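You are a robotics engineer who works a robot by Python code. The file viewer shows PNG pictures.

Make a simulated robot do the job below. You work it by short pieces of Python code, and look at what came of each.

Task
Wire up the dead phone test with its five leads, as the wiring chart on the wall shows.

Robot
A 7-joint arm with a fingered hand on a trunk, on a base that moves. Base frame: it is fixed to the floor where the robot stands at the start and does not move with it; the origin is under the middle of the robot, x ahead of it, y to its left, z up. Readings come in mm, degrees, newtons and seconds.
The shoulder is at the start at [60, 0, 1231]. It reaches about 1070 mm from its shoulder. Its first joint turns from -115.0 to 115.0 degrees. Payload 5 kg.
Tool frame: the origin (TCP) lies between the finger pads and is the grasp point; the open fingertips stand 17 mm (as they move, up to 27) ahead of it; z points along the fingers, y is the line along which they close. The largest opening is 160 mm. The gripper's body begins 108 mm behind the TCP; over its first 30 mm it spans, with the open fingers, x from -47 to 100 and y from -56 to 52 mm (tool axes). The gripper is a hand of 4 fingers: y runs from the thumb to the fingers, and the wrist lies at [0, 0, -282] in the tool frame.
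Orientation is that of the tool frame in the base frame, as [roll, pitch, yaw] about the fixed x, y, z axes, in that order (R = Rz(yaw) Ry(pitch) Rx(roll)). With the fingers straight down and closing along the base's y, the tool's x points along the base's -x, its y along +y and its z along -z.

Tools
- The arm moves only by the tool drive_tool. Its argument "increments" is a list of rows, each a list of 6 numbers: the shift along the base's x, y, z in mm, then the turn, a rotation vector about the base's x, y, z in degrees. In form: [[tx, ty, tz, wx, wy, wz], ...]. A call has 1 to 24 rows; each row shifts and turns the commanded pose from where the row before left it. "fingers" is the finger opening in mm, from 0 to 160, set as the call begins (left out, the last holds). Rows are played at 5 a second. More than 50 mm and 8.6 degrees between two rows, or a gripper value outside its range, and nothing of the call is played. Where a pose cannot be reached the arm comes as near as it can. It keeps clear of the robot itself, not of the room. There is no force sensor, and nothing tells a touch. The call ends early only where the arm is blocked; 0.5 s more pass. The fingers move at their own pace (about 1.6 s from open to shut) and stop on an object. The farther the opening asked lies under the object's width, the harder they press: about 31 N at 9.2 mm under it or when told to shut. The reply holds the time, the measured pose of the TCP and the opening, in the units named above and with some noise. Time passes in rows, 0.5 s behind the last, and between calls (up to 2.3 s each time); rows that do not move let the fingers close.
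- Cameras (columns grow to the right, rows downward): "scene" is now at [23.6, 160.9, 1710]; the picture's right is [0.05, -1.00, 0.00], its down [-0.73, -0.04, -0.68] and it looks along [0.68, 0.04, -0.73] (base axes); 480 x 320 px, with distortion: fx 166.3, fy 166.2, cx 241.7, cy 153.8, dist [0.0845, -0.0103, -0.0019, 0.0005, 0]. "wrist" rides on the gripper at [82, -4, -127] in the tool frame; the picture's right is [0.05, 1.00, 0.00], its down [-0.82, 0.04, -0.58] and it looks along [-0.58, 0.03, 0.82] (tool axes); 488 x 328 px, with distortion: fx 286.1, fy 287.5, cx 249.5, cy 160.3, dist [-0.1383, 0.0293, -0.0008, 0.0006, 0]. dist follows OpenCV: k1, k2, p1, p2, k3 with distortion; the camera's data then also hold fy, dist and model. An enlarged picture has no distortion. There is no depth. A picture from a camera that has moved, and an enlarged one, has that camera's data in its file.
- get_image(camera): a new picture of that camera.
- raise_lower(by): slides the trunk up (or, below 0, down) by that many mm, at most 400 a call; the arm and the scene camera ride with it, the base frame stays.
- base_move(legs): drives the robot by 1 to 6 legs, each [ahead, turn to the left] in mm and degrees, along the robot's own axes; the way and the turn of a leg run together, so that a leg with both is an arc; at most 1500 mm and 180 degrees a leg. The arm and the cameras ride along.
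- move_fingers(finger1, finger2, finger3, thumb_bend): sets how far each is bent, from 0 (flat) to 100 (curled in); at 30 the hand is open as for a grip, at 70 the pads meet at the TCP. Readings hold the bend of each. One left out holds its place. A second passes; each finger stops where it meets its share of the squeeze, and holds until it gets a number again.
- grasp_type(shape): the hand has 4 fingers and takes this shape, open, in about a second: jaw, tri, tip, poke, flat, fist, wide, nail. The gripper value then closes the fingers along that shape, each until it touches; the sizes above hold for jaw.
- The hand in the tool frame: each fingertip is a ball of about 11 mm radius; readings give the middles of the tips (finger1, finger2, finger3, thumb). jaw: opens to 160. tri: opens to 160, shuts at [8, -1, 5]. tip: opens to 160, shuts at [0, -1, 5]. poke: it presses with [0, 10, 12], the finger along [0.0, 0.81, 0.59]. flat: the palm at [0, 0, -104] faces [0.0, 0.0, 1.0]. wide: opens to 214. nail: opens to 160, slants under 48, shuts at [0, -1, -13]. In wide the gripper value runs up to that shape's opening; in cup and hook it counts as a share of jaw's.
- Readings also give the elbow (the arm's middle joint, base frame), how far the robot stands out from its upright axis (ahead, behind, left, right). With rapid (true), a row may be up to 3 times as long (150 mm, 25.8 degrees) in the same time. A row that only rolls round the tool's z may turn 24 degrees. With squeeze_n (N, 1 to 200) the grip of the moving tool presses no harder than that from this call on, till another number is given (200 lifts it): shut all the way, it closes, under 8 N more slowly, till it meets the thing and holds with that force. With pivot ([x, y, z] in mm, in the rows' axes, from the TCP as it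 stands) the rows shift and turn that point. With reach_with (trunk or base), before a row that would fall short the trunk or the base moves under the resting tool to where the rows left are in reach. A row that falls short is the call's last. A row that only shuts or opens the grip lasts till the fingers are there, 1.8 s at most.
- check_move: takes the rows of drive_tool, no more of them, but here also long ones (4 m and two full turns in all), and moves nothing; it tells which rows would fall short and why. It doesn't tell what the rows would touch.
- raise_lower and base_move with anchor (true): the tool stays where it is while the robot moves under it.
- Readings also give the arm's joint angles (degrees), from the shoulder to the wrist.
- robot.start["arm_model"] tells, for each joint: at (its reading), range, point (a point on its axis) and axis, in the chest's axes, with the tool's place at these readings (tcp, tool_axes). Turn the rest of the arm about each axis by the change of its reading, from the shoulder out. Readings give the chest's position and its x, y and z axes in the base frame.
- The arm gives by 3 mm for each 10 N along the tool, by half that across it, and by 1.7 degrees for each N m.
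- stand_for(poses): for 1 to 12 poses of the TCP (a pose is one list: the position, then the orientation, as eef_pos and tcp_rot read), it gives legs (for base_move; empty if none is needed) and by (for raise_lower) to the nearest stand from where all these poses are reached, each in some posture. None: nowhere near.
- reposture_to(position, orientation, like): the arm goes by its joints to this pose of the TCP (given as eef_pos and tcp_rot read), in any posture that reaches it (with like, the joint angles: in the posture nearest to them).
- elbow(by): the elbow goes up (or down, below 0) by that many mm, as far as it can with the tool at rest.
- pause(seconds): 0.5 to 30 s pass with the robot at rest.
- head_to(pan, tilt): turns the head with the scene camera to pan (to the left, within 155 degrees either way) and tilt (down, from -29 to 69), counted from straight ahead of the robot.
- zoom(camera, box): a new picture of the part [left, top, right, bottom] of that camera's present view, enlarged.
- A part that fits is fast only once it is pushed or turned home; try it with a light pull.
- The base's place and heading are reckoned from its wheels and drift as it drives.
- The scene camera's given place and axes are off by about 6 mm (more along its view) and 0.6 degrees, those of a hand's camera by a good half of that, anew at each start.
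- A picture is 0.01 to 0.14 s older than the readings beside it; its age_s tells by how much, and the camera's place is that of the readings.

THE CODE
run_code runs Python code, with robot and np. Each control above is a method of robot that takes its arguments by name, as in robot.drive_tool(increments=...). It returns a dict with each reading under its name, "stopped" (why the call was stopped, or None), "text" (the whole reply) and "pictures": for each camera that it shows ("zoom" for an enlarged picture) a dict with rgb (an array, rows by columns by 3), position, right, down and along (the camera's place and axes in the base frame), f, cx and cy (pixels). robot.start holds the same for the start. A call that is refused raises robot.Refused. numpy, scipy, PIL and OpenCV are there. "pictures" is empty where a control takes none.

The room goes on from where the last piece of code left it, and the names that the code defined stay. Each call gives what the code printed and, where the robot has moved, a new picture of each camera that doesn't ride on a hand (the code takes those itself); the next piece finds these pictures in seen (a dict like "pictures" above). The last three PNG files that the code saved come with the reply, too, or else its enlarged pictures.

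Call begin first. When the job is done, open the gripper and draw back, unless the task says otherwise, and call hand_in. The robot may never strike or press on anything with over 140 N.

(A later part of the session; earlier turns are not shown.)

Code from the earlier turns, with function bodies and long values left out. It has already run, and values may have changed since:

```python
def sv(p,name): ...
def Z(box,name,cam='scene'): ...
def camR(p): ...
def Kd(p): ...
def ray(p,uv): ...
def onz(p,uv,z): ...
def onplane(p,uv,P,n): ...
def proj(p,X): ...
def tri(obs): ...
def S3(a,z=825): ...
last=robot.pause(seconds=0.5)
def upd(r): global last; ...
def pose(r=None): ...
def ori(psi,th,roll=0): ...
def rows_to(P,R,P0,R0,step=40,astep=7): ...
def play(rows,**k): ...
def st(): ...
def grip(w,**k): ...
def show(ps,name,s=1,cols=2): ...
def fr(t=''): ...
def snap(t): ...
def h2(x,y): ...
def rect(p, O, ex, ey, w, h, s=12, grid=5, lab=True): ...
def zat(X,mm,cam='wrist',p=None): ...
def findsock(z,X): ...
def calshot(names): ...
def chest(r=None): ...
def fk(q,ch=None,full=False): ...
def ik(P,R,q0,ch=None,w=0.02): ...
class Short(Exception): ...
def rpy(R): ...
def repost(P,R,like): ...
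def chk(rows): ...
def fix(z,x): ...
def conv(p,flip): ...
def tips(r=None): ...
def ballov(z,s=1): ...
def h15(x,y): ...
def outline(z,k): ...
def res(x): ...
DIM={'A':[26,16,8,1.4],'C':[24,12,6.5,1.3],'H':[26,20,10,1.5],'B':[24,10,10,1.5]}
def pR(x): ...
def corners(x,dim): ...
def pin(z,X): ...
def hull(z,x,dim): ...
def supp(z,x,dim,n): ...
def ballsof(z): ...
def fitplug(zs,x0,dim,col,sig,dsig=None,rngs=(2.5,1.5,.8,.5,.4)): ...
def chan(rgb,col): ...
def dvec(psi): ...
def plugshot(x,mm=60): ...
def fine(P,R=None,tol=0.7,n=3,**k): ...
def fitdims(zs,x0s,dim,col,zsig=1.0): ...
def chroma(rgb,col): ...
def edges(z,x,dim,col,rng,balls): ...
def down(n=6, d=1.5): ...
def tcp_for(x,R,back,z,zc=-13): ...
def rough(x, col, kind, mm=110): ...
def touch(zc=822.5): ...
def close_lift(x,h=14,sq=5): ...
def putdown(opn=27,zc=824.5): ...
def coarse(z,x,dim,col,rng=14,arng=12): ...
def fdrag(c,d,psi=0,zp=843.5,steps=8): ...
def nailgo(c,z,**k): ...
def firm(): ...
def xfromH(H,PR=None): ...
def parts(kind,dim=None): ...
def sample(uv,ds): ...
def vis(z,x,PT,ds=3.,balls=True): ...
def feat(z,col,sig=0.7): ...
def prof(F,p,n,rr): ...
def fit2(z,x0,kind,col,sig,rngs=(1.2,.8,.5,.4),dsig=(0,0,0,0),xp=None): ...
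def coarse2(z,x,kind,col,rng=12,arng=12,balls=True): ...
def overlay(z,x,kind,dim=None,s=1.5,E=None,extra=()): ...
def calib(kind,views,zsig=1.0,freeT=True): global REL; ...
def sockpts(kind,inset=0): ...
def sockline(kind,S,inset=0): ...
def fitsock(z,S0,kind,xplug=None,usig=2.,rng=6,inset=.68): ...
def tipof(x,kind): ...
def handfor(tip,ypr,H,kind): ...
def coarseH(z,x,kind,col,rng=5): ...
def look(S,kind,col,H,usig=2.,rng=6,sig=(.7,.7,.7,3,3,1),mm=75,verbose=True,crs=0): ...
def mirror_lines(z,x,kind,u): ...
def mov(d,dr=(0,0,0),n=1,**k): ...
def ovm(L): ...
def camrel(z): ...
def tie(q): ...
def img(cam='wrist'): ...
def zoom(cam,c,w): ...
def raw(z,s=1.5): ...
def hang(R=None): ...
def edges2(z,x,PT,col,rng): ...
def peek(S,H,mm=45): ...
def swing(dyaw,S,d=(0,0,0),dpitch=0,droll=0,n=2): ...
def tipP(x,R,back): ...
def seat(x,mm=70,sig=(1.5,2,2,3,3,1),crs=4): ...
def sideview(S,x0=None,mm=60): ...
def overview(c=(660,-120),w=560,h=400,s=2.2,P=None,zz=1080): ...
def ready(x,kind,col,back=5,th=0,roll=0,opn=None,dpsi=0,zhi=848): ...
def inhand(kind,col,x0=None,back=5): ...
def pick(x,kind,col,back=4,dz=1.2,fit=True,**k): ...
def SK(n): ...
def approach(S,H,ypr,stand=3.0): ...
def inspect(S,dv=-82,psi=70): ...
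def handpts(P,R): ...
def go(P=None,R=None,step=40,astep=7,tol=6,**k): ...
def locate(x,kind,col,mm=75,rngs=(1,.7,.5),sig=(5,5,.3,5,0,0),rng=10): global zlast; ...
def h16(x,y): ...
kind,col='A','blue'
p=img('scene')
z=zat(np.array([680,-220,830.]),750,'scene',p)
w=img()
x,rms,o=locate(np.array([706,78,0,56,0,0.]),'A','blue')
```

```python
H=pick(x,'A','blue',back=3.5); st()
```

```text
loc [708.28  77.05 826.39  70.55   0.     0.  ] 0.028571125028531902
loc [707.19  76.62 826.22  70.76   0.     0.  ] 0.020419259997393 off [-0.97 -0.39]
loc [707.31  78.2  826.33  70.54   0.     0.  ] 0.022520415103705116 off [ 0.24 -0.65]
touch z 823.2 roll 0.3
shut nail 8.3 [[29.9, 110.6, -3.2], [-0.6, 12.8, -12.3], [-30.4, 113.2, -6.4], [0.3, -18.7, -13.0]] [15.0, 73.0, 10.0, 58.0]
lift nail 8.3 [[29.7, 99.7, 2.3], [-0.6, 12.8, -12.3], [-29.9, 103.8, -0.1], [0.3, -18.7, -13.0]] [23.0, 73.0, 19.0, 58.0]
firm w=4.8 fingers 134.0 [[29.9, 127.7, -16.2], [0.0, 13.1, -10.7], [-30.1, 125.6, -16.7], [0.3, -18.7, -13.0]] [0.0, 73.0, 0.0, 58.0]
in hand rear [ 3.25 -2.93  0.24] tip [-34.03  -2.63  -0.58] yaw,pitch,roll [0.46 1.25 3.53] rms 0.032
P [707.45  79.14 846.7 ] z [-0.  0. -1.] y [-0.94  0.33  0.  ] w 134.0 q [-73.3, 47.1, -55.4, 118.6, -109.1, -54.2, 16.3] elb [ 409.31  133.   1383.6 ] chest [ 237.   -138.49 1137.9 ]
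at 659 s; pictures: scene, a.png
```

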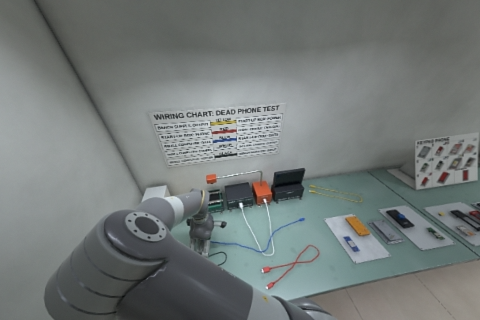

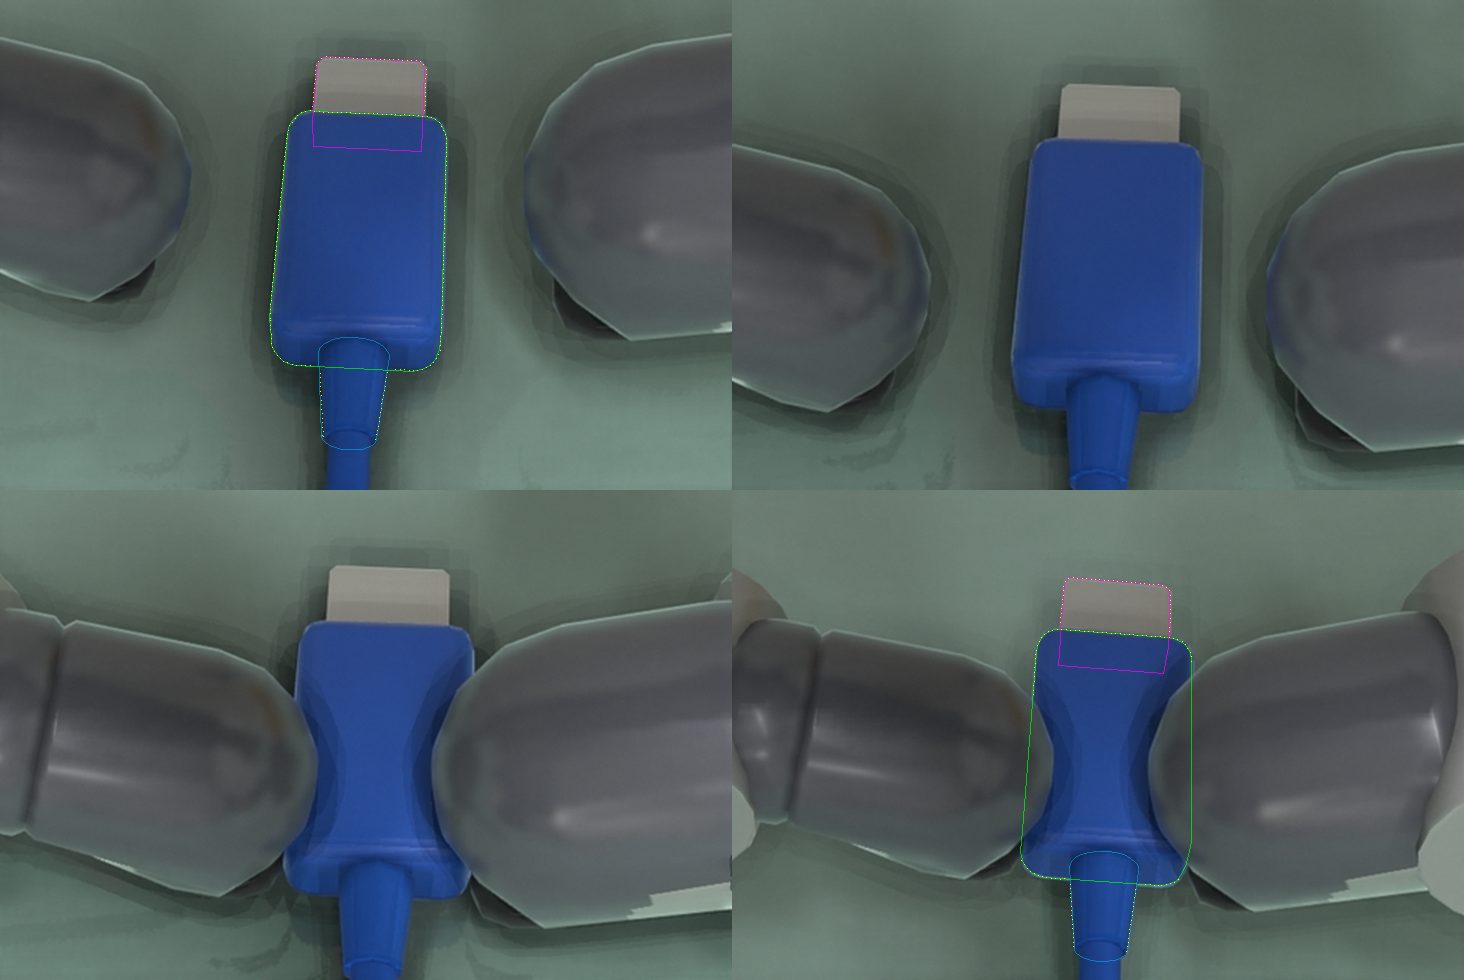

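```python
go([712,75,885],ori(65,0),step=20); go([745,-40,885],ori(20,0),step=20); go([765,-72,875],ori(5,0),step=20)
xh,H,o1,_=inhand('A','blue',xfromH(H)); w=img(); show([raw(w),o1],'b.png')
L=approach(SK('pcD'),H,[5,0,0])
```

```text
in hand rear [ 3.26 -2.94 -0.04] tip [-34.04  -2.7   -0.71] yaw,pitch,roll [0.38 1.02 4.01] rms 0.026
TCP [820.34 -74.45 867.3 ] sock [867.24 -70.62 868.37] n 144 tip-sock [-13.66  -3.61   0.33] ypr [5.25 0.28 0.81] tip in hand [-33.11  -2.63  -1.87] rms 0.021 0.014
TCP [828.18 -70.52 868.5 ] sock [867.62 -70.22 868.89] n 144 tip-sock [-6.44 -0.35  1.22] ypr [ 4.83 -0.23 -0.04] tip in hand [-32.86  -2.7   -2.15] rms 0.028 0.020
TCP [830.46 -70.64 867.  ] sock [866.55 -70.06 869.07] n 105 tip-sock [-3.7  -0.57  0.02] ypr [ 4.84 -1.27 -0.15] tip in hand [-32.24  -2.69  -2.68] rms 0.026 0.018
[ 4.4 -1.4 -4.5]
at 667 s; pictures: scene, b.png, a.png
```

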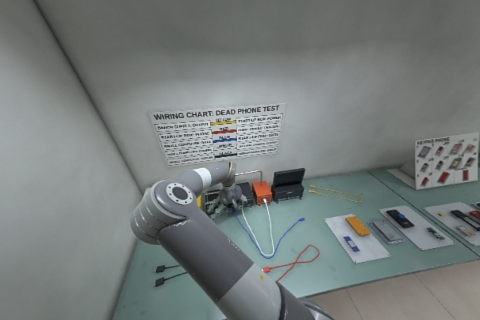

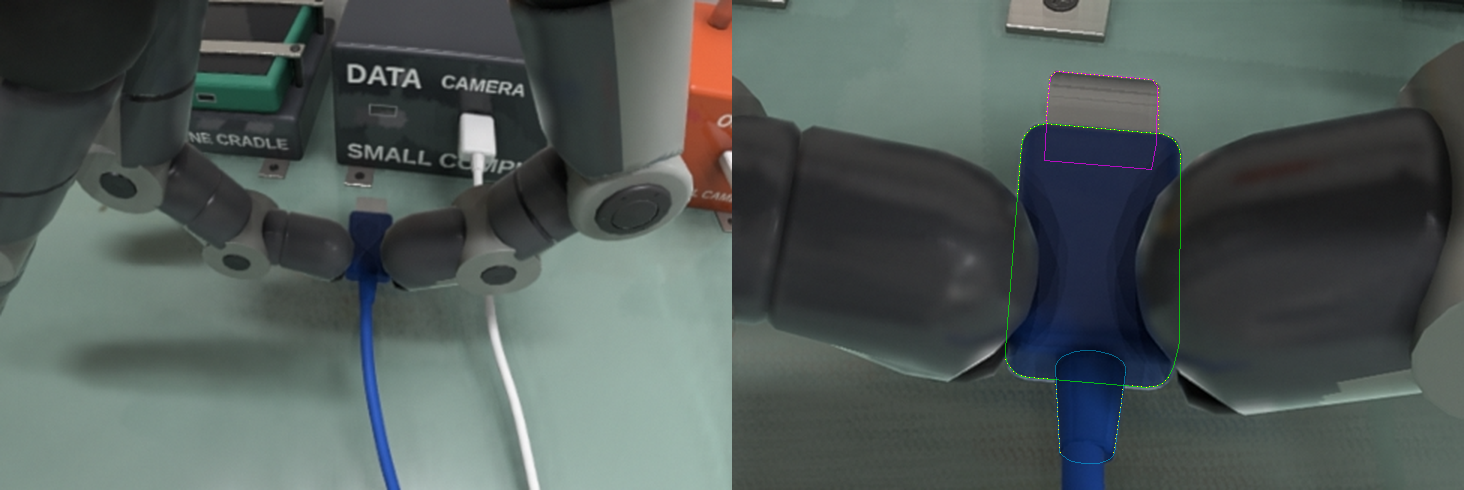

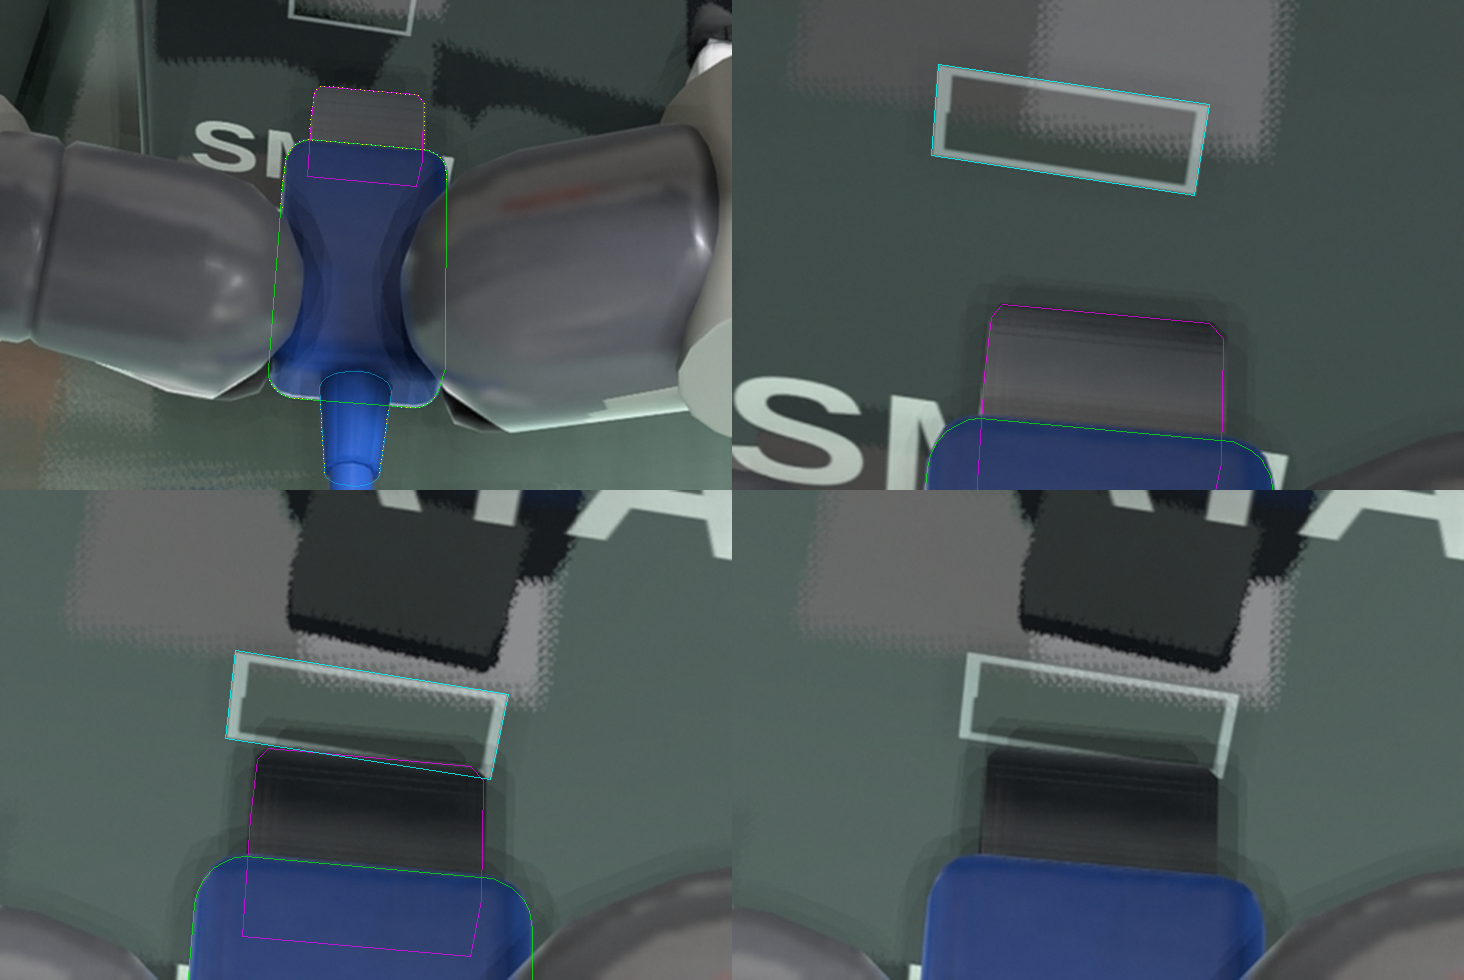

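```python
S=L['S']; mov([1.5,0.7,0]); L=look(S,kind,col,L['H'],rng=3,usig=.5); print(tips())
w=img(); show([L['o'][1],raw(L['z2']),raw(w),raw(zat(np.array([865,30,868.]),130))],'a.png')
```

```text
TCP [830.77 -69.38 867.6 ] sock [865.83 -69.97 868.52] n 94 tip-sock [-2.62  0.6   1.23] ypr [ 4.8  -0.96  0.16] tip in hand [-32.28  -2.7   -2.73] rms 0.024 0.022
[[791.25  56.54 874.46]
 [829.94 -55.5  877.24]
 [851.23  59.09 873.66]
 [833.01 -87.67 880.97]]
at 668 s; pictures: scene, a.png
```

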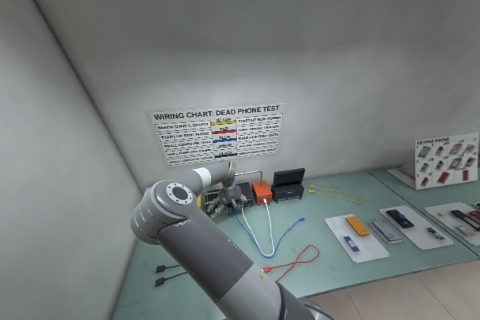

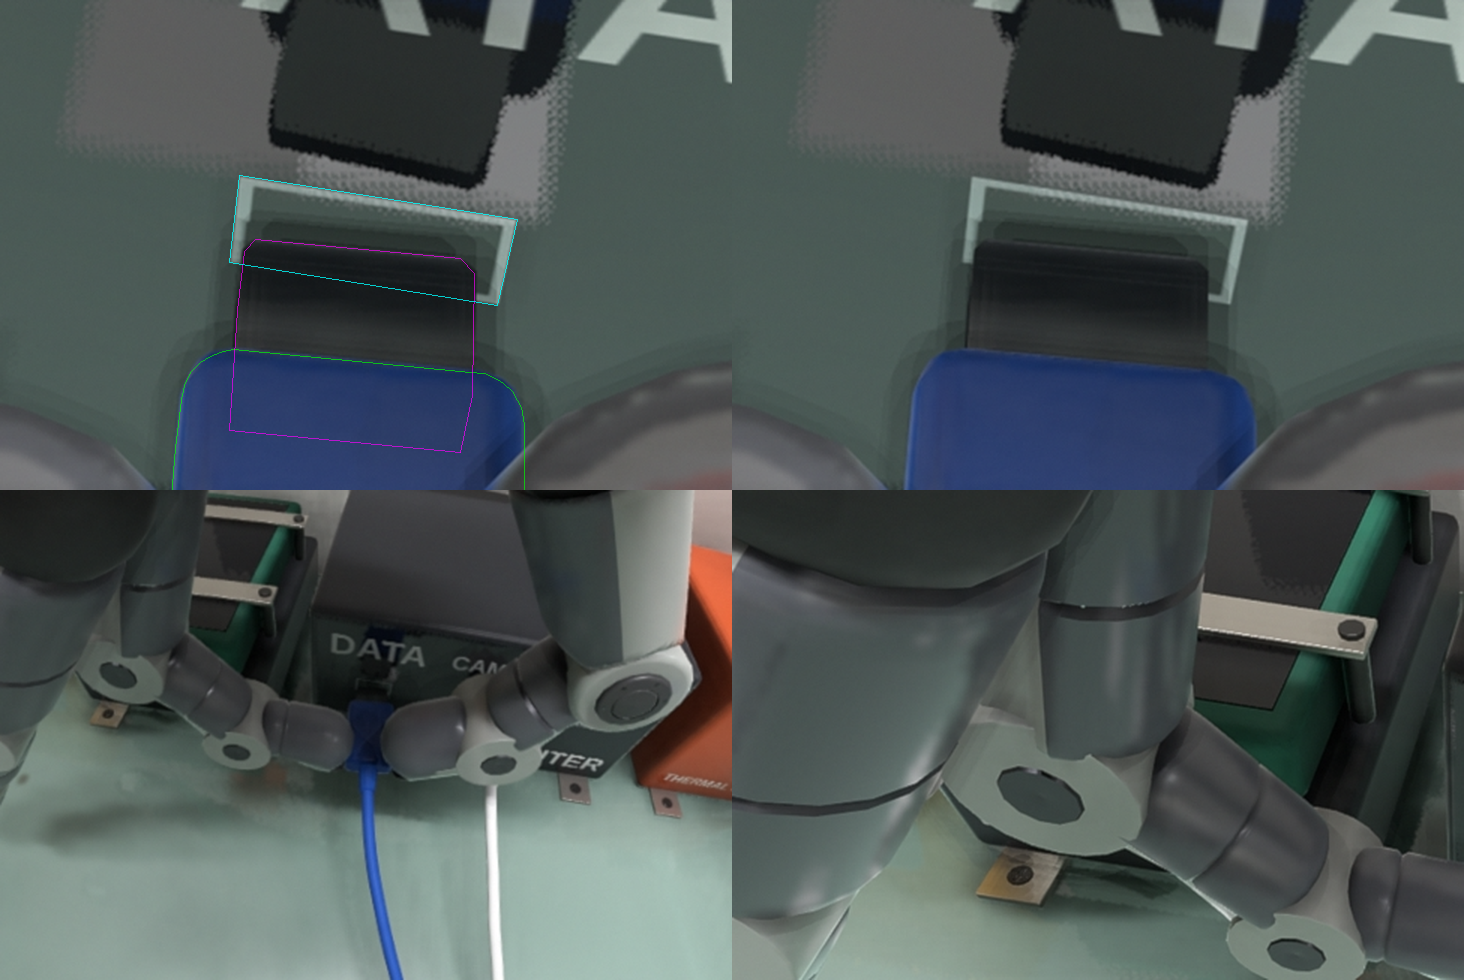

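```python
S=L['S']; swing(2.2,tipof(L['x'],kind),d=[0.6,-0.7,-1.3],dpitch=1.0); L=look(S,kind,col,L['H'],rng=3,usig=.5); print(tips()[2],hang())
show([L['o'][1],raw(L['z2'])],'a.png')
```

```text
TCP [831.5  -70.99 865.3 ] sock [866.41 -69.74 869.26] n 104 tip-sock [-2.54 -0.07 -1.31] ypr [ 6.9  -0.14 -0.14] tip in hand [-32.28  -2.72  -2.71] rms 0.020 0.022
[847.13  58.16 871.17] [ 6.5 -0.5 -4.8]
at 668 s; pictures: scene, a.png
```

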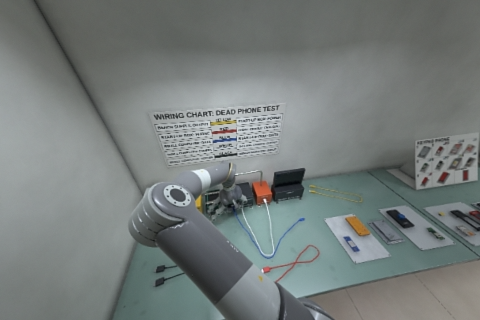

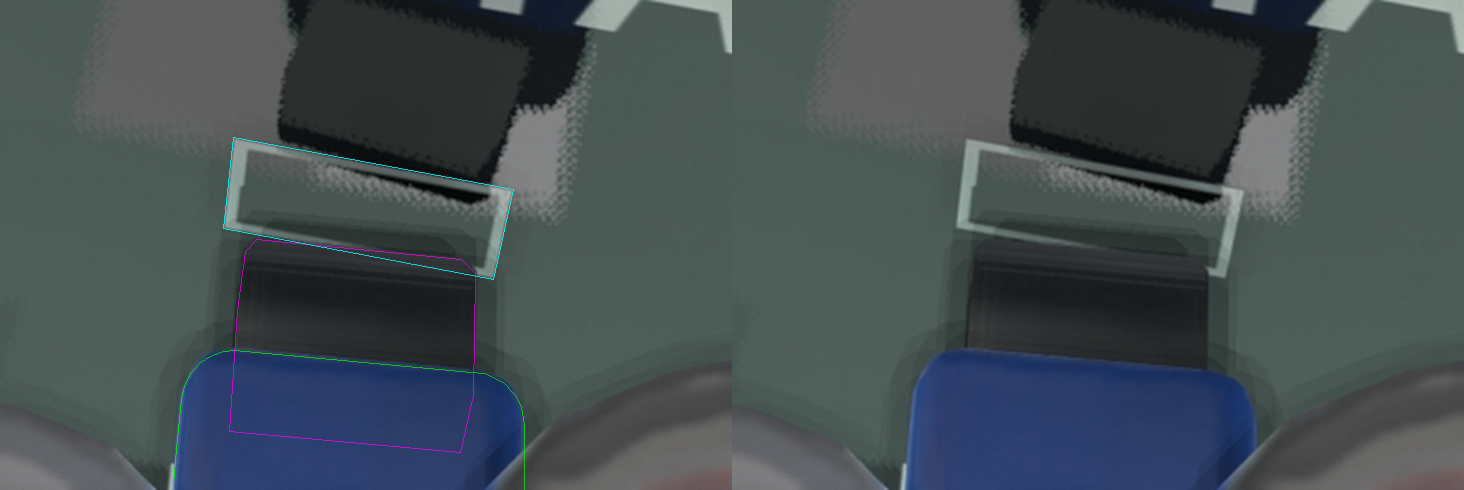

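```python
S=L['S']; mov([0.8,0.1,1.0]); L=look(S,kind,col,L['H'],rng=3,usig=.5); print(tips()[2],hang())
show([L['o'][1],raw(L['z2'])],'a.png')
```

```text
TCP [832.01 -71.37 867.3 ] sock [866.37 -70.51 869.96] n 96 tip-sock [-1.99  0.37  0.01] ypr [ 6.91 -0.1   0.16] tip in hand [-32.28  -2.68  -2.74] rms 0.025 0.033
[847.64  57.79 873.17] [ 6.5 -0.5 -4.8]
at 669 s; pictures: scene, a.png
```

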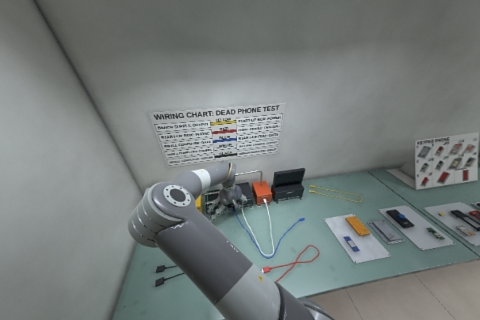

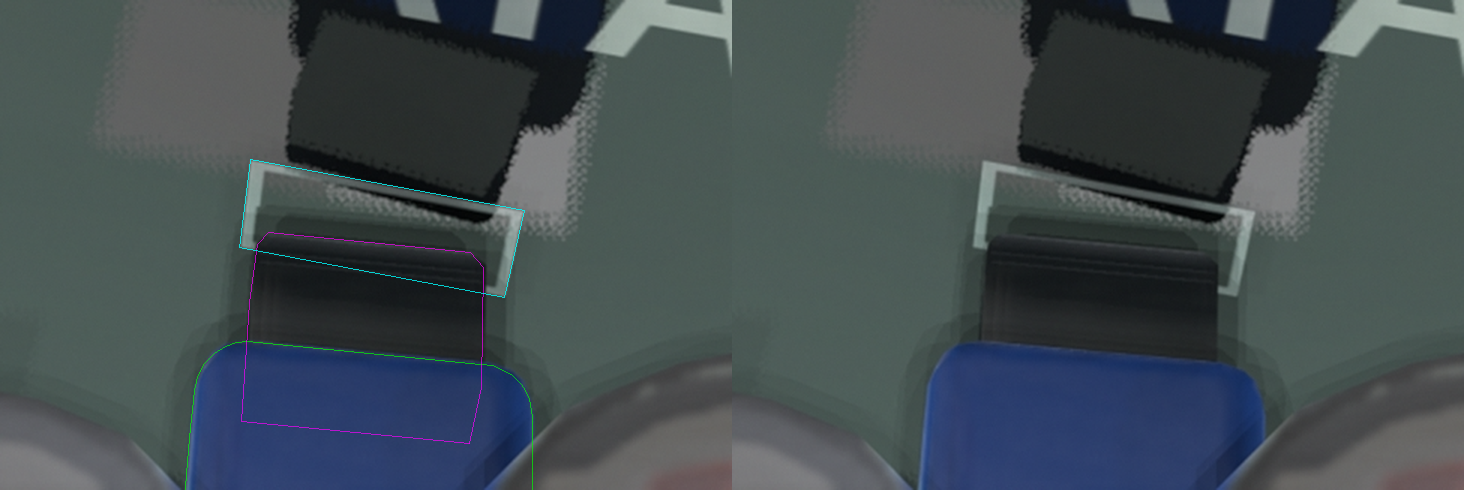

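```python
S=L['S']; H=L['H']; ims=[]
for d in ([1.5,-0.2,0],[1.5,0,0],[1.5,0,0],[1.5,0,0]):
    mov(d); ims.append(peek(S,H))
show(ims,'a.png')
```

```text
TCP [835.3  -72.25 865.9 ] hand [ 6.5 -0.5 -4.8] sock [868.12 -69.83 868.97] 84 tip-sock [-0.43 -1.15 -0.45] ypr [ 6.95 -0.15  0.24] tip in hand [-32.31  -2.64  -2.69]
TCP [835.17 -72.   865.1 ] hand [ 6.5 -0.5 -4.8] sock [866.8  -70.74 868.09] 86 tip-sock [ 0.79  0.01 -0.45] ypr [ 6.98 -0.26  0.05] tip in hand [-32.33  -2.63  -2.61]
TCP [836.21 -72.67 867.4 ] hand [ 6.5 -0.6 -4.8] sock [866.48 -70.92 870.83] 70 tip-sock [ 2.13 -0.46 -1.41] ypr [ 6.95 -1.06  0.73] tip in hand [-32.31  -2.58  -2.15]
TCP [838.02 -71.05 866.  ] hand [ 6.5 -0.6 -4.8] sock [867.26 -69.74 869.03] 47 tip-sock [ 3.49 -0.01 -1.82] ypr [ 6.87 -2.37  0.3 ] tip in hand [-32.66  -2.54  -1.34]
at 671 s; pictures: scene, a.png
```

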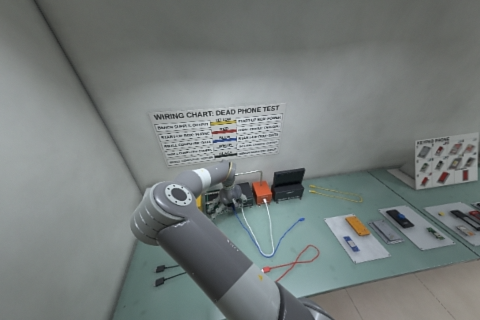

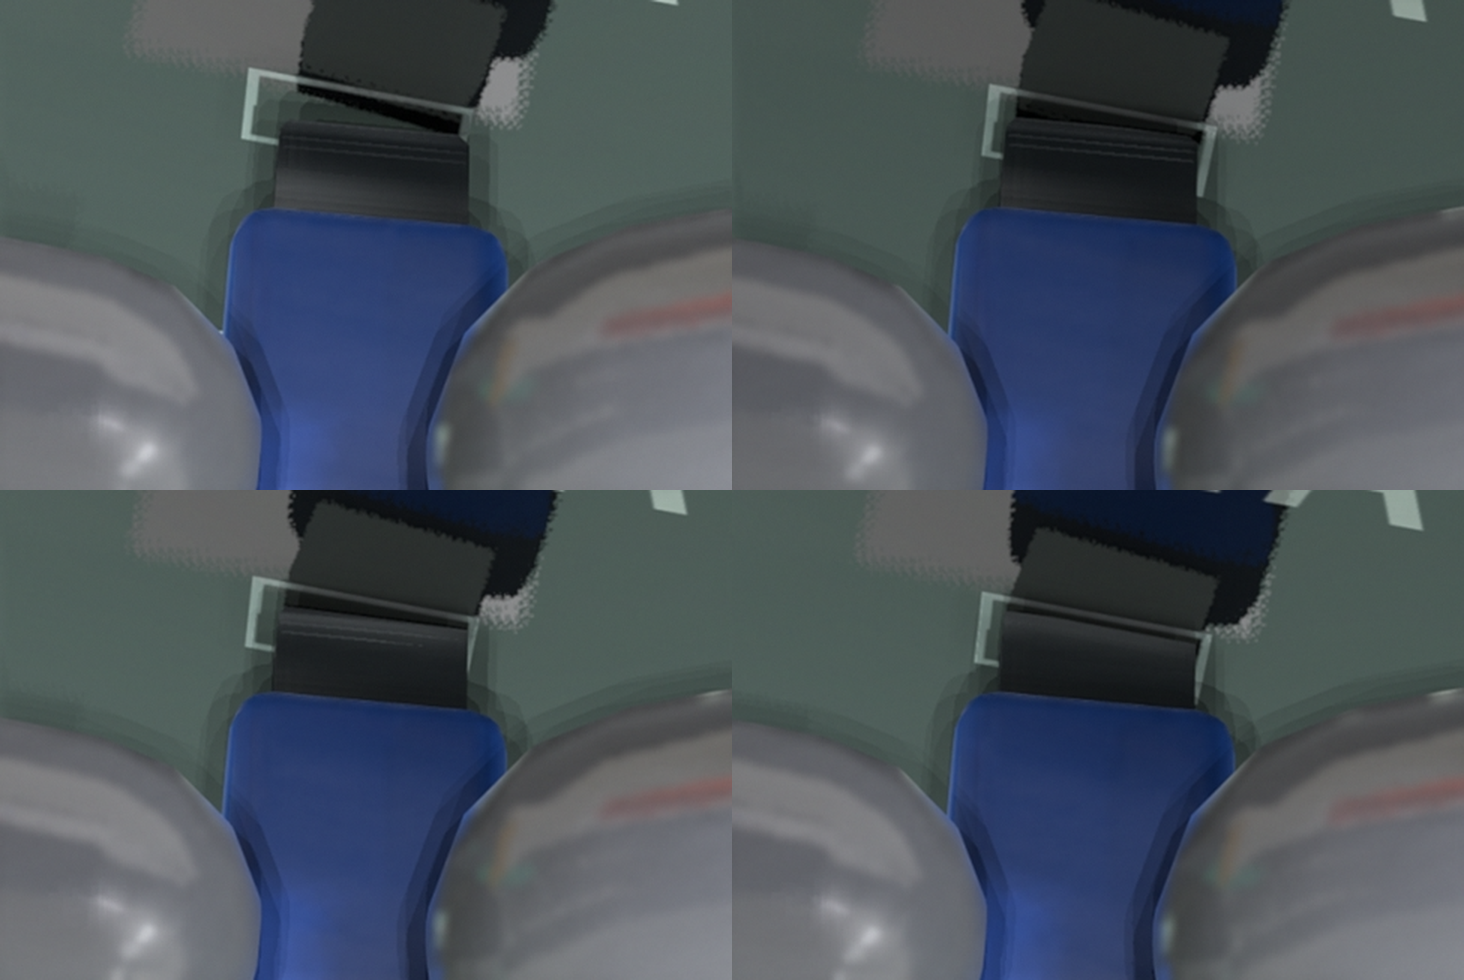

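```python
ims=[]
for d,dy in (([1.5,0.1,0],-0.5),([1.5,0,0],-0.5),([1.5,0,0],-0.5),([1.5,0,0],0)):
    swing(dy,S,d=d); ims.append(peek(S,H)); print(tips()[2])
show(ims,'a.png')
```

```text
TCP [838.52 -70.8  865.8 ] hand [ 6.1 -0.5 -4.5] sock [867.24 -69.8  869.06] 42 tip-sock [ 4.04  0.07 -1.94] ypr [ 6.47 -2.15  0.24] tip in hand [-32.67  -2.53  -1.41]
[855.06  58.21 872.33]
TCP [838.74 -70.45 866.  ] hand [ 5.7 -0.5 -4.4] sock [866.57 -69.69 869.38] 41 tip-sock [ 4.92  0.11 -1.96] ypr [ 6.1  -2.    0.36] tip in hand [-32.66  -2.51  -1.52]
[856.19  58.43 872.75]
TCP [840.36 -70.67 866.1 ] hand [ 5.2 -0.3 -4.7] sock [867.24 -70.17 869.41] 35 tip-sock [ 5.83  0.11 -2.08] ypr [ 5.56 -2.28  0.06] tip in hand [-32.62  -2.47  -1.21]
[858.89  58.09 872.29]
TCP [840.86 -70.42 865.1 ] hand [ 5.3 -0.4 -4.7] sock [866.89 -69.9  868.86] 34 tip-sock [ 6.67  0.17 -2.39] ypr [ 5.67 -2.09 -0.02] tip in hand [-32.61  -2.46  -1.4 ]
[859.19  58.37 871.24]
at 674 s; pictures: scene, a.png
```

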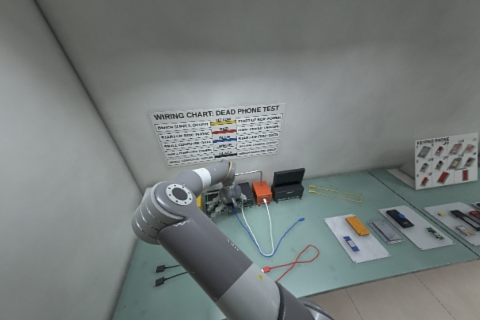

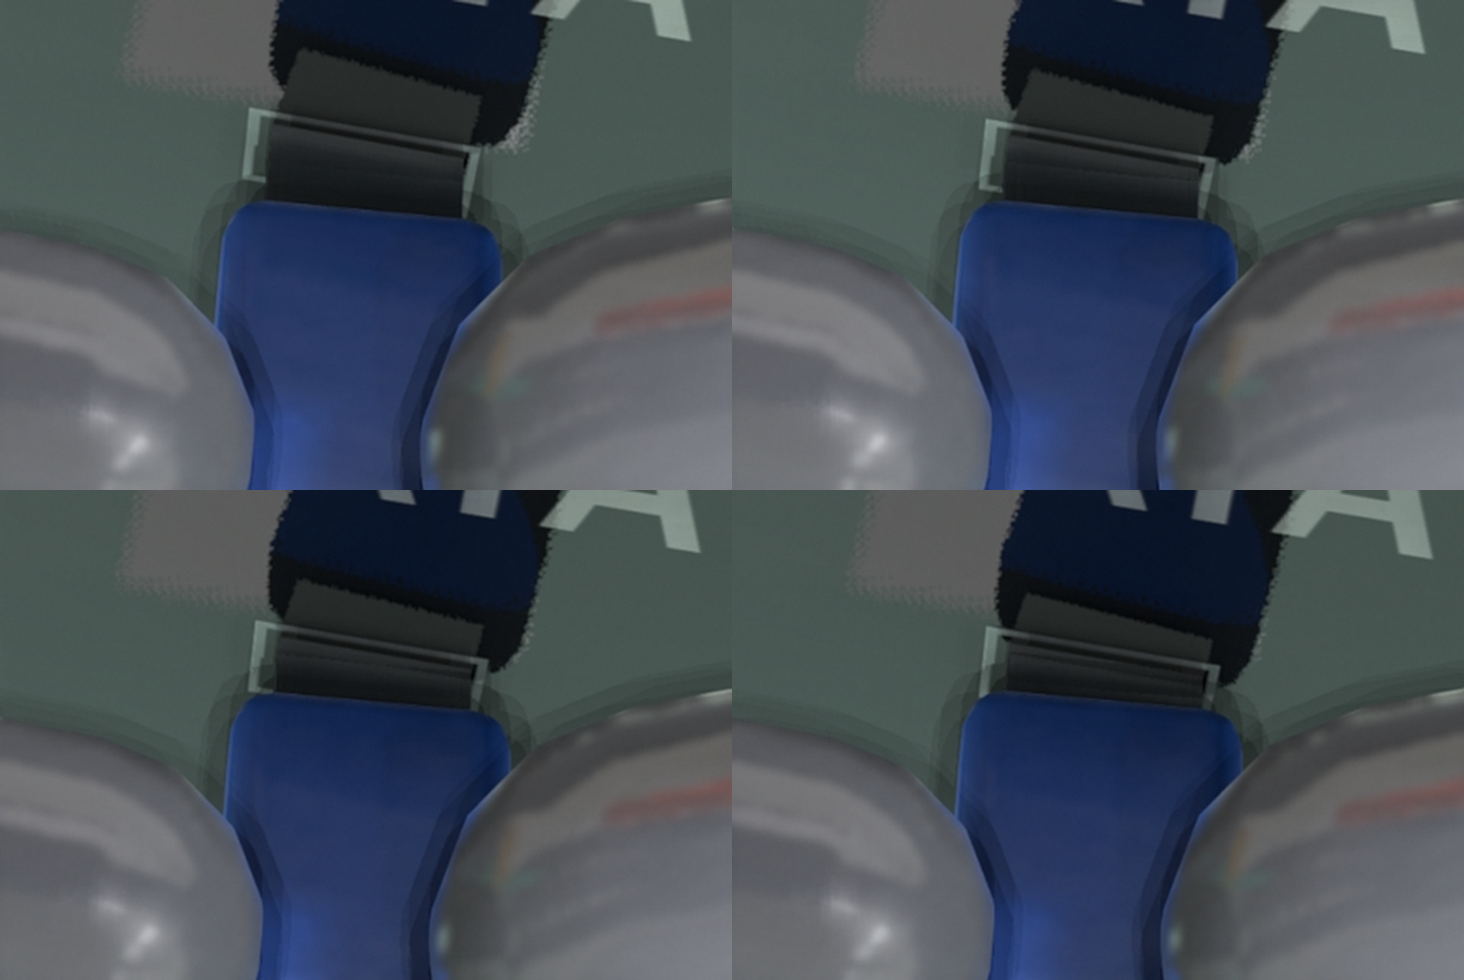

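```python
ims=[]
for d,dy in (([1.0,0,0],-1),([1.0,0,0],-1),([1.2,0,0],-1),([1.2,0,0],0)):
    swing(dy,S,d=d); ims.append(peek(S,H)); print(tips()[2])
show(ims,'a.png')
```

```text
TCP [841.11 -69.97 865.1 ] hand [ 4.5 -0.5 -4.4] sock [867.06 -69.9  868.55] 30 tip-sock [ 6.76  0.13 -2.12] ypr [ 4.82 -2.12  0.39] tip in hand [-32.6   -2.48  -1.43]
[861.25  58.51 871.85]
TCP [842.  -70.8 865.8] hand [ 4.5 -0.7 -4.4] sock [867.19 -70.82 870.79] 38 tip-sock [ 7.52  0.24 -3.72] ypr [ 4.82 -2.23  0.28] tip in hand [-32.61  -2.47  -1.49]
[862.16  57.69 872.45]
TCP [842.06 -70.61 865.8 ] hand [ 4.2 -0.5 -4.5] sock [867.43 -70.93 870.5 ] 36 tip-sock [ 7.33  0.23 -3.37] ypr [ 4.42 -2.13  0.29] tip in hand [-32.58  -2.61  -1.41]
[862.66  59.45 873.2 ]
TCP [842.28 -70.89 865.7 ] hand [ 4.4 -0.6 -4.6] sock [867.29 -70.87 870.09] 30 tip-sock [ 7.65  0.23 -2.97] ypr [ 4.79 -1.98 -0.04] tip in hand [-32.56  -2.4   -1.58]
[862.44  59.25 872.83]
at 677 s; pictures: scene, a.png
```

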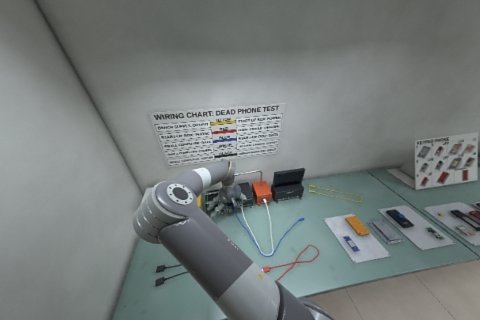

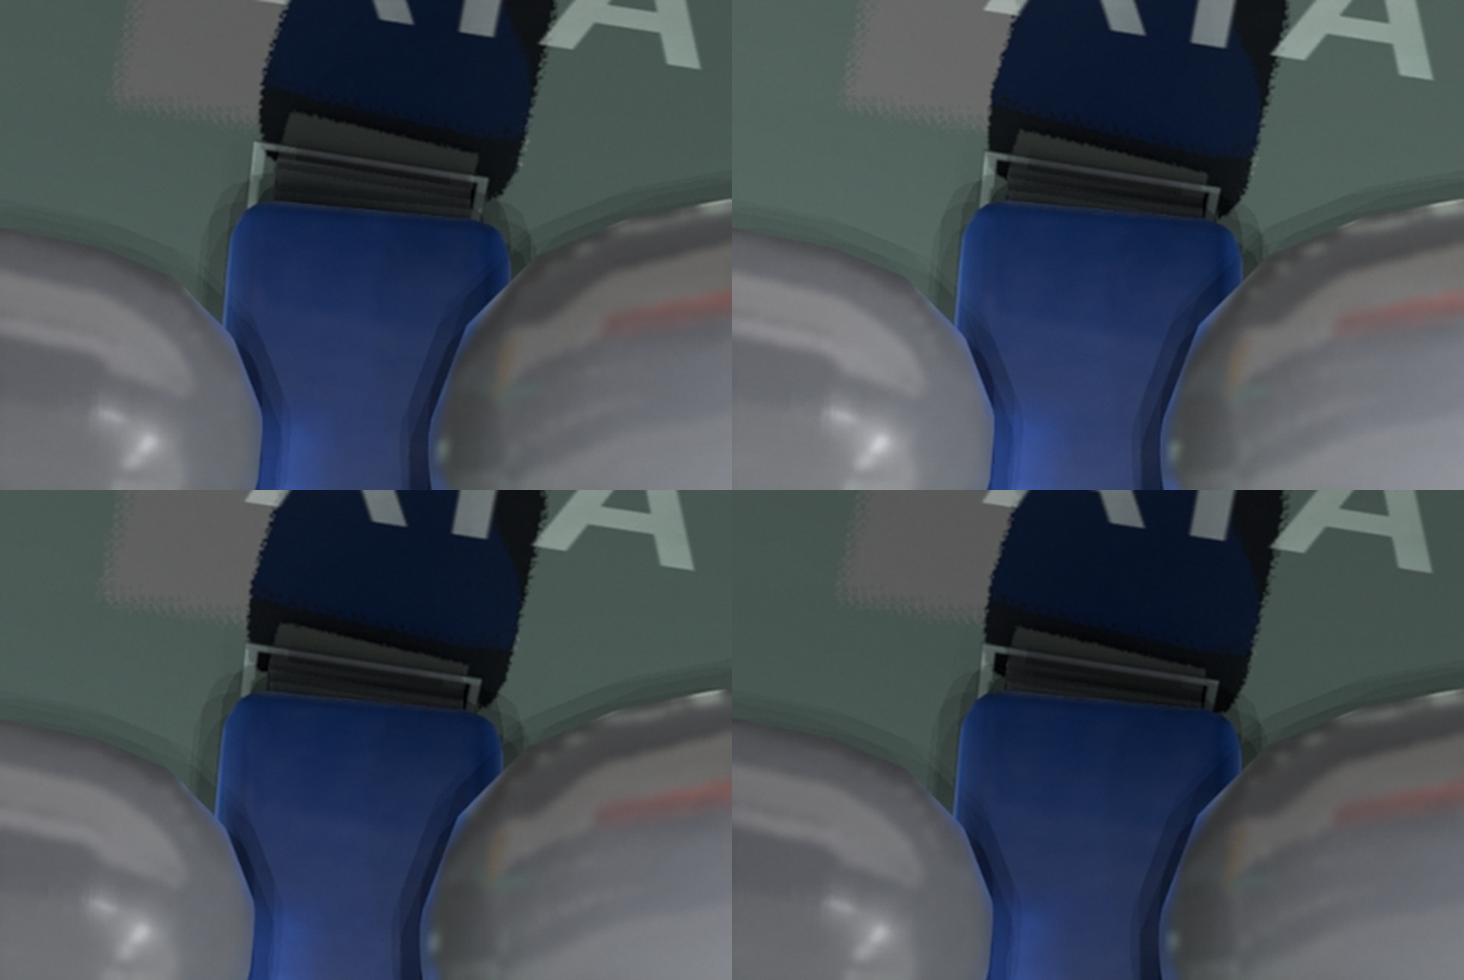

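```python
swing(2.4,S,d=[-6.5,0,0]); a=peek(S,H); xs=xfromH(H)
grip(28,squeeze_n=200); fr(); mov([-8,0,6],n=2); mov([-10,0,14],n=2)
y,o=seat(xs,crs=2); show([a,o],'a.png')
```

```text
TCP [842.38 -70.92 865.7 ] hand [ 4.9 -0.1 -4.6] sock [867.41 -70.79 870.83] 36 tip-sock [ 7.63  0.29 -3.57] ypr [ 5.17 -1.73 -0.11] tip in hand [-32.57  -2.5   -1.42]
 nail 27.6 [[30.2, 125.0, -15.1], [-0.2, 23.8, -11.3], [-30.2, 119.3, -9.6], [-0.2, -27.2, -14.4]] [1.0, 68.0, 5.0, 53.0]
plug [837.79 -74.59 868.07   5.06  -1.26   0.43] rms 0.025 balls mid in plug frame [-13.16   3.37  29.97]
at 682 s; pictures: scene, a.png
```

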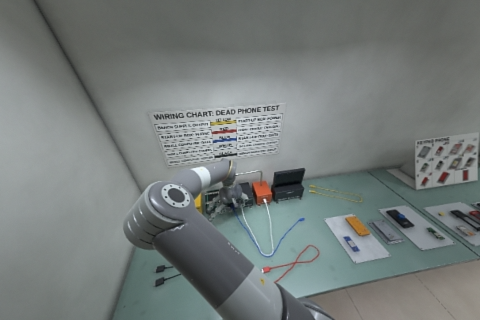

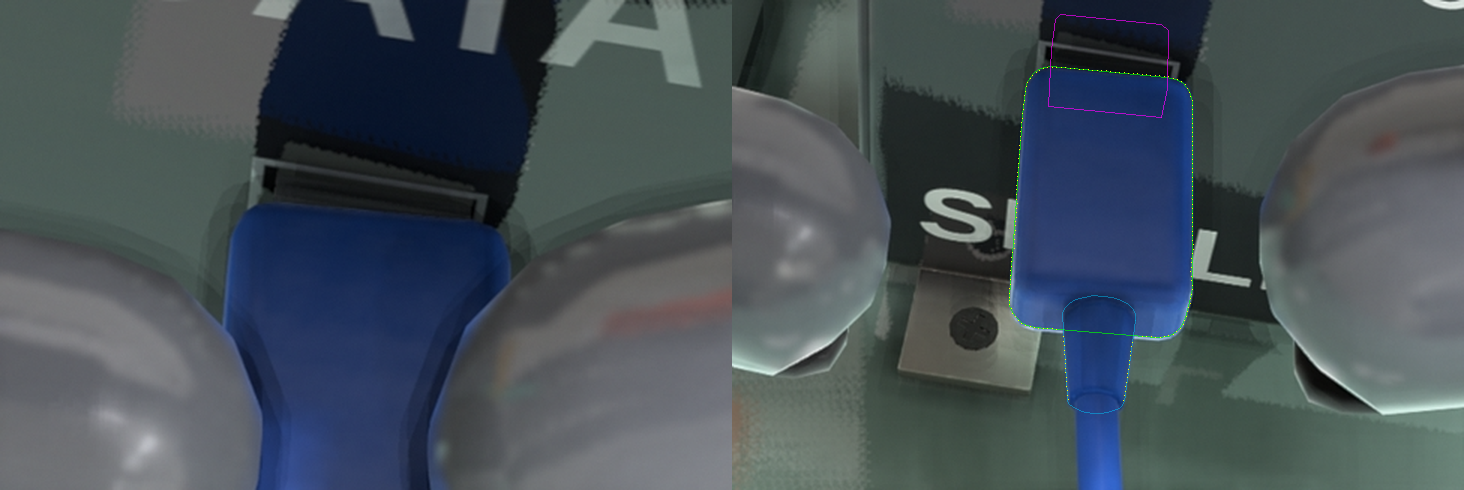

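```python
def regrip(y,back=6,th=45,opn=None,yawoff=0):
    opn=opn or DIM[kind][1]+11
    P0=pose()[0]; go([min(P0[0],805),P0[1],925])
    R=ori(y[3]+yawoff,th); go(tipP(y,R,back)-R[:,2]*70,R)
    if last['shape']!='tip': upd(robot.grasp_type(shape='tip'))
    grip(opn,squeeze_n=200); os_=[]
    go(tipP(y,R,back)-R[:,2]*28,R,step=15); y,o=seat(y,sig=(1.5,2,2,3,3,1),crs=4); os_.append(o)
    for far in (10,0,0):
        d=tipP(y,R,back)-R[:,2]*far-pose()[0]
        if far==0 and np.linalg.norm(d)<0.8: break
        mov(d,n=2); y,o=seat(y,crs=2 if far else 0); os_.append(o)
    show(os_[-3:]+[raw(img())],'a.png'); return y
y=regrip(y); fr(); st()
```

```text
plug [835.02 -72.69 866.04   4.74   0.16  -0.03] rms 0.026 balls mid in plug frame [-11.51  -1.64  20.68]
plug [836.16 -73.77 866.47   4.75   0.6   -0.19] rms 0.015 balls mid in plug frame [-2.41  0.07  6.75]
plug [835.03 -73.64 866.13   5.55   0.    -0.91] rms 0.062 balls mid in plug frame [5.95 2.62 0.5 ]
plug [829.6  -73.94 867.44   7.77  -1.53   0.08] rms 0.043 balls mid in plug frame [11.23  0.79 -0.88]
 tip 27.0 [[30.2, 125.0, -15.1], [0.3, 24.0, 6.1], [-30.1, 124.3, -15.3], [0.1, -25.7, 4.4]] [1.0, 63.0, 1.0, 63.0]
P [836.94 -71.12 870.1 ] z [ 0.71  0.06 -0.7 ] y [-0.09  1.    0.  ] w 27.0 q [-64.4, 55.9, -60.4, 138.2, -16.9, -54.6, -9.2] elb [ 468.09  145.59 1338.3 ] chest [ 236.15 -138.21 1137.4 ]
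at 693 s; pictures: scene, a.png
```

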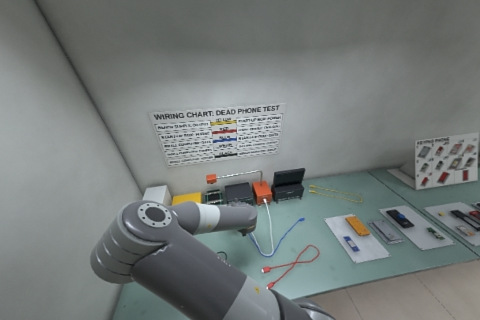

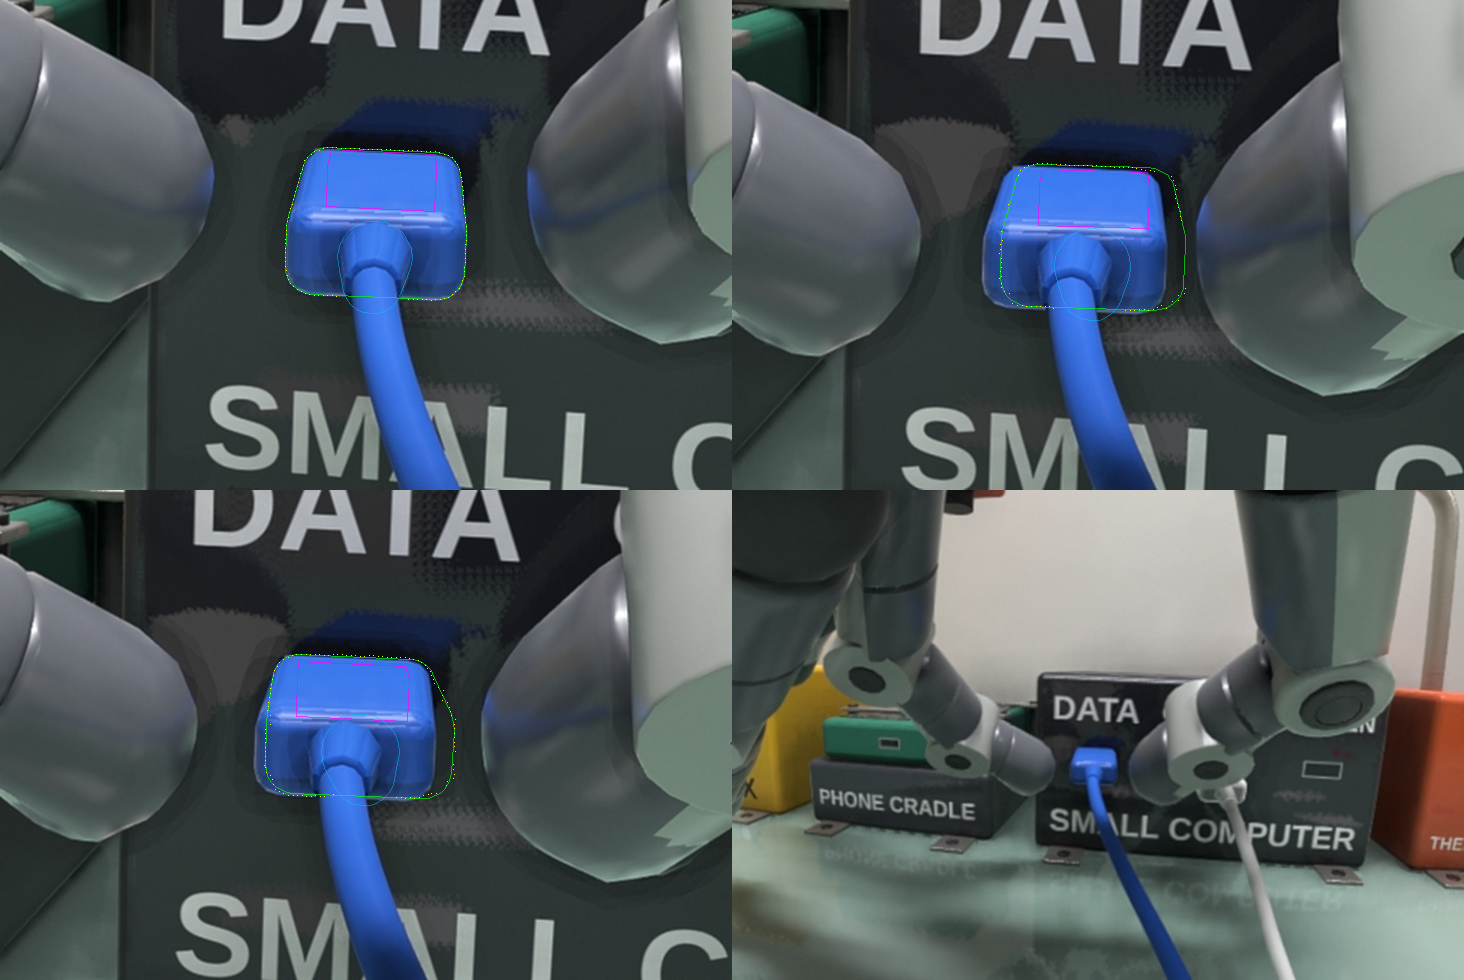

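```python
y0=np.array([835.5,-73.2,866.3,4.75,0.4,-0.1]); y,o=seat(y0,crs=4); show([o],'a.png')
```

```text
plug [834.69 -71.89 865.67   4.83   0.61  -0.28] rms 0.012 balls mid in plug frame [ 5.91 -0.26  0.53]
at 693 s; pictures: a.png
```

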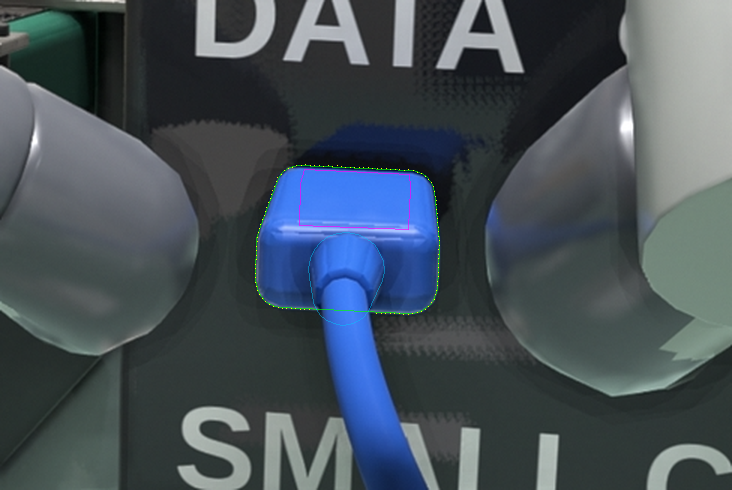

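```python
def home(y,steps=5,dstep=1.5,opn=None):
    grip(max(3.5,DIM[kind][1]-11.5),squeeze_n=200); upd(robot.pause(seconds=.5)); fr('closed')
    y,o=seat(y,crs=2); ims=[o]; Sm=y[:3]+pR(y)[:,0]*(DIM[kind][0]+4)
    swing(-y[3],Sm,d=[1,0,0],dpitch=-y[4]*.5,n=3); y[3]=0; y[:3]=Sm-[DIM[kind][0]+4,0,0]
    y,o=seat(y,crs=2); ims.append(o)
    for i in range(steps):
        mov([dstep,0,0]); print('TCP',pose()[0],hang())
    y,o=seat(y+[2,0,0,0,0,0],crs=2); ims.append(o); show(ims+[raw(img())],'a.png'); return y
y=home(y,steps=4)
```

```text
closed tip 18.7 [[29.5, 100.1, 1.9], [-0.7, 15.2, 3.2], [-29.7, 99.4, 3.3], [0.0, -18.0, 2.3]] [22.0, 68.0, 23.0, 66.0]
plug [834.9  -73.89 866.47   6.13   0.02  -0.75] rms 0.028 balls mid in plug frame [ 4.52 -2.23  1.1 ]
plug [834.49 -71.29 864.66   1.82   3.44  -0.43] rms 0.021 balls mid in plug frame [ 5.27 -1.72  2.61]
TCP [837.76 -71.49 869.2 ] [-1.2 44.9  0.3]
TCP [837.95 -71.56 869.1 ] [-1.2 44.9  0.3]
TCP [840.1  -72.38 869.8 ] [-1.3 44.9  0.3]
TCP [841.68 -70.48 867.9 ] [-1.3 44.9  0.3]
plug [836.67 -70.75 865.67   2.42  -1.07  -0.53] rms 0.032 balls mid in plug frame [ 7.1  -1.48  0.65]
at 697 s; pictures: scene, a.png
```

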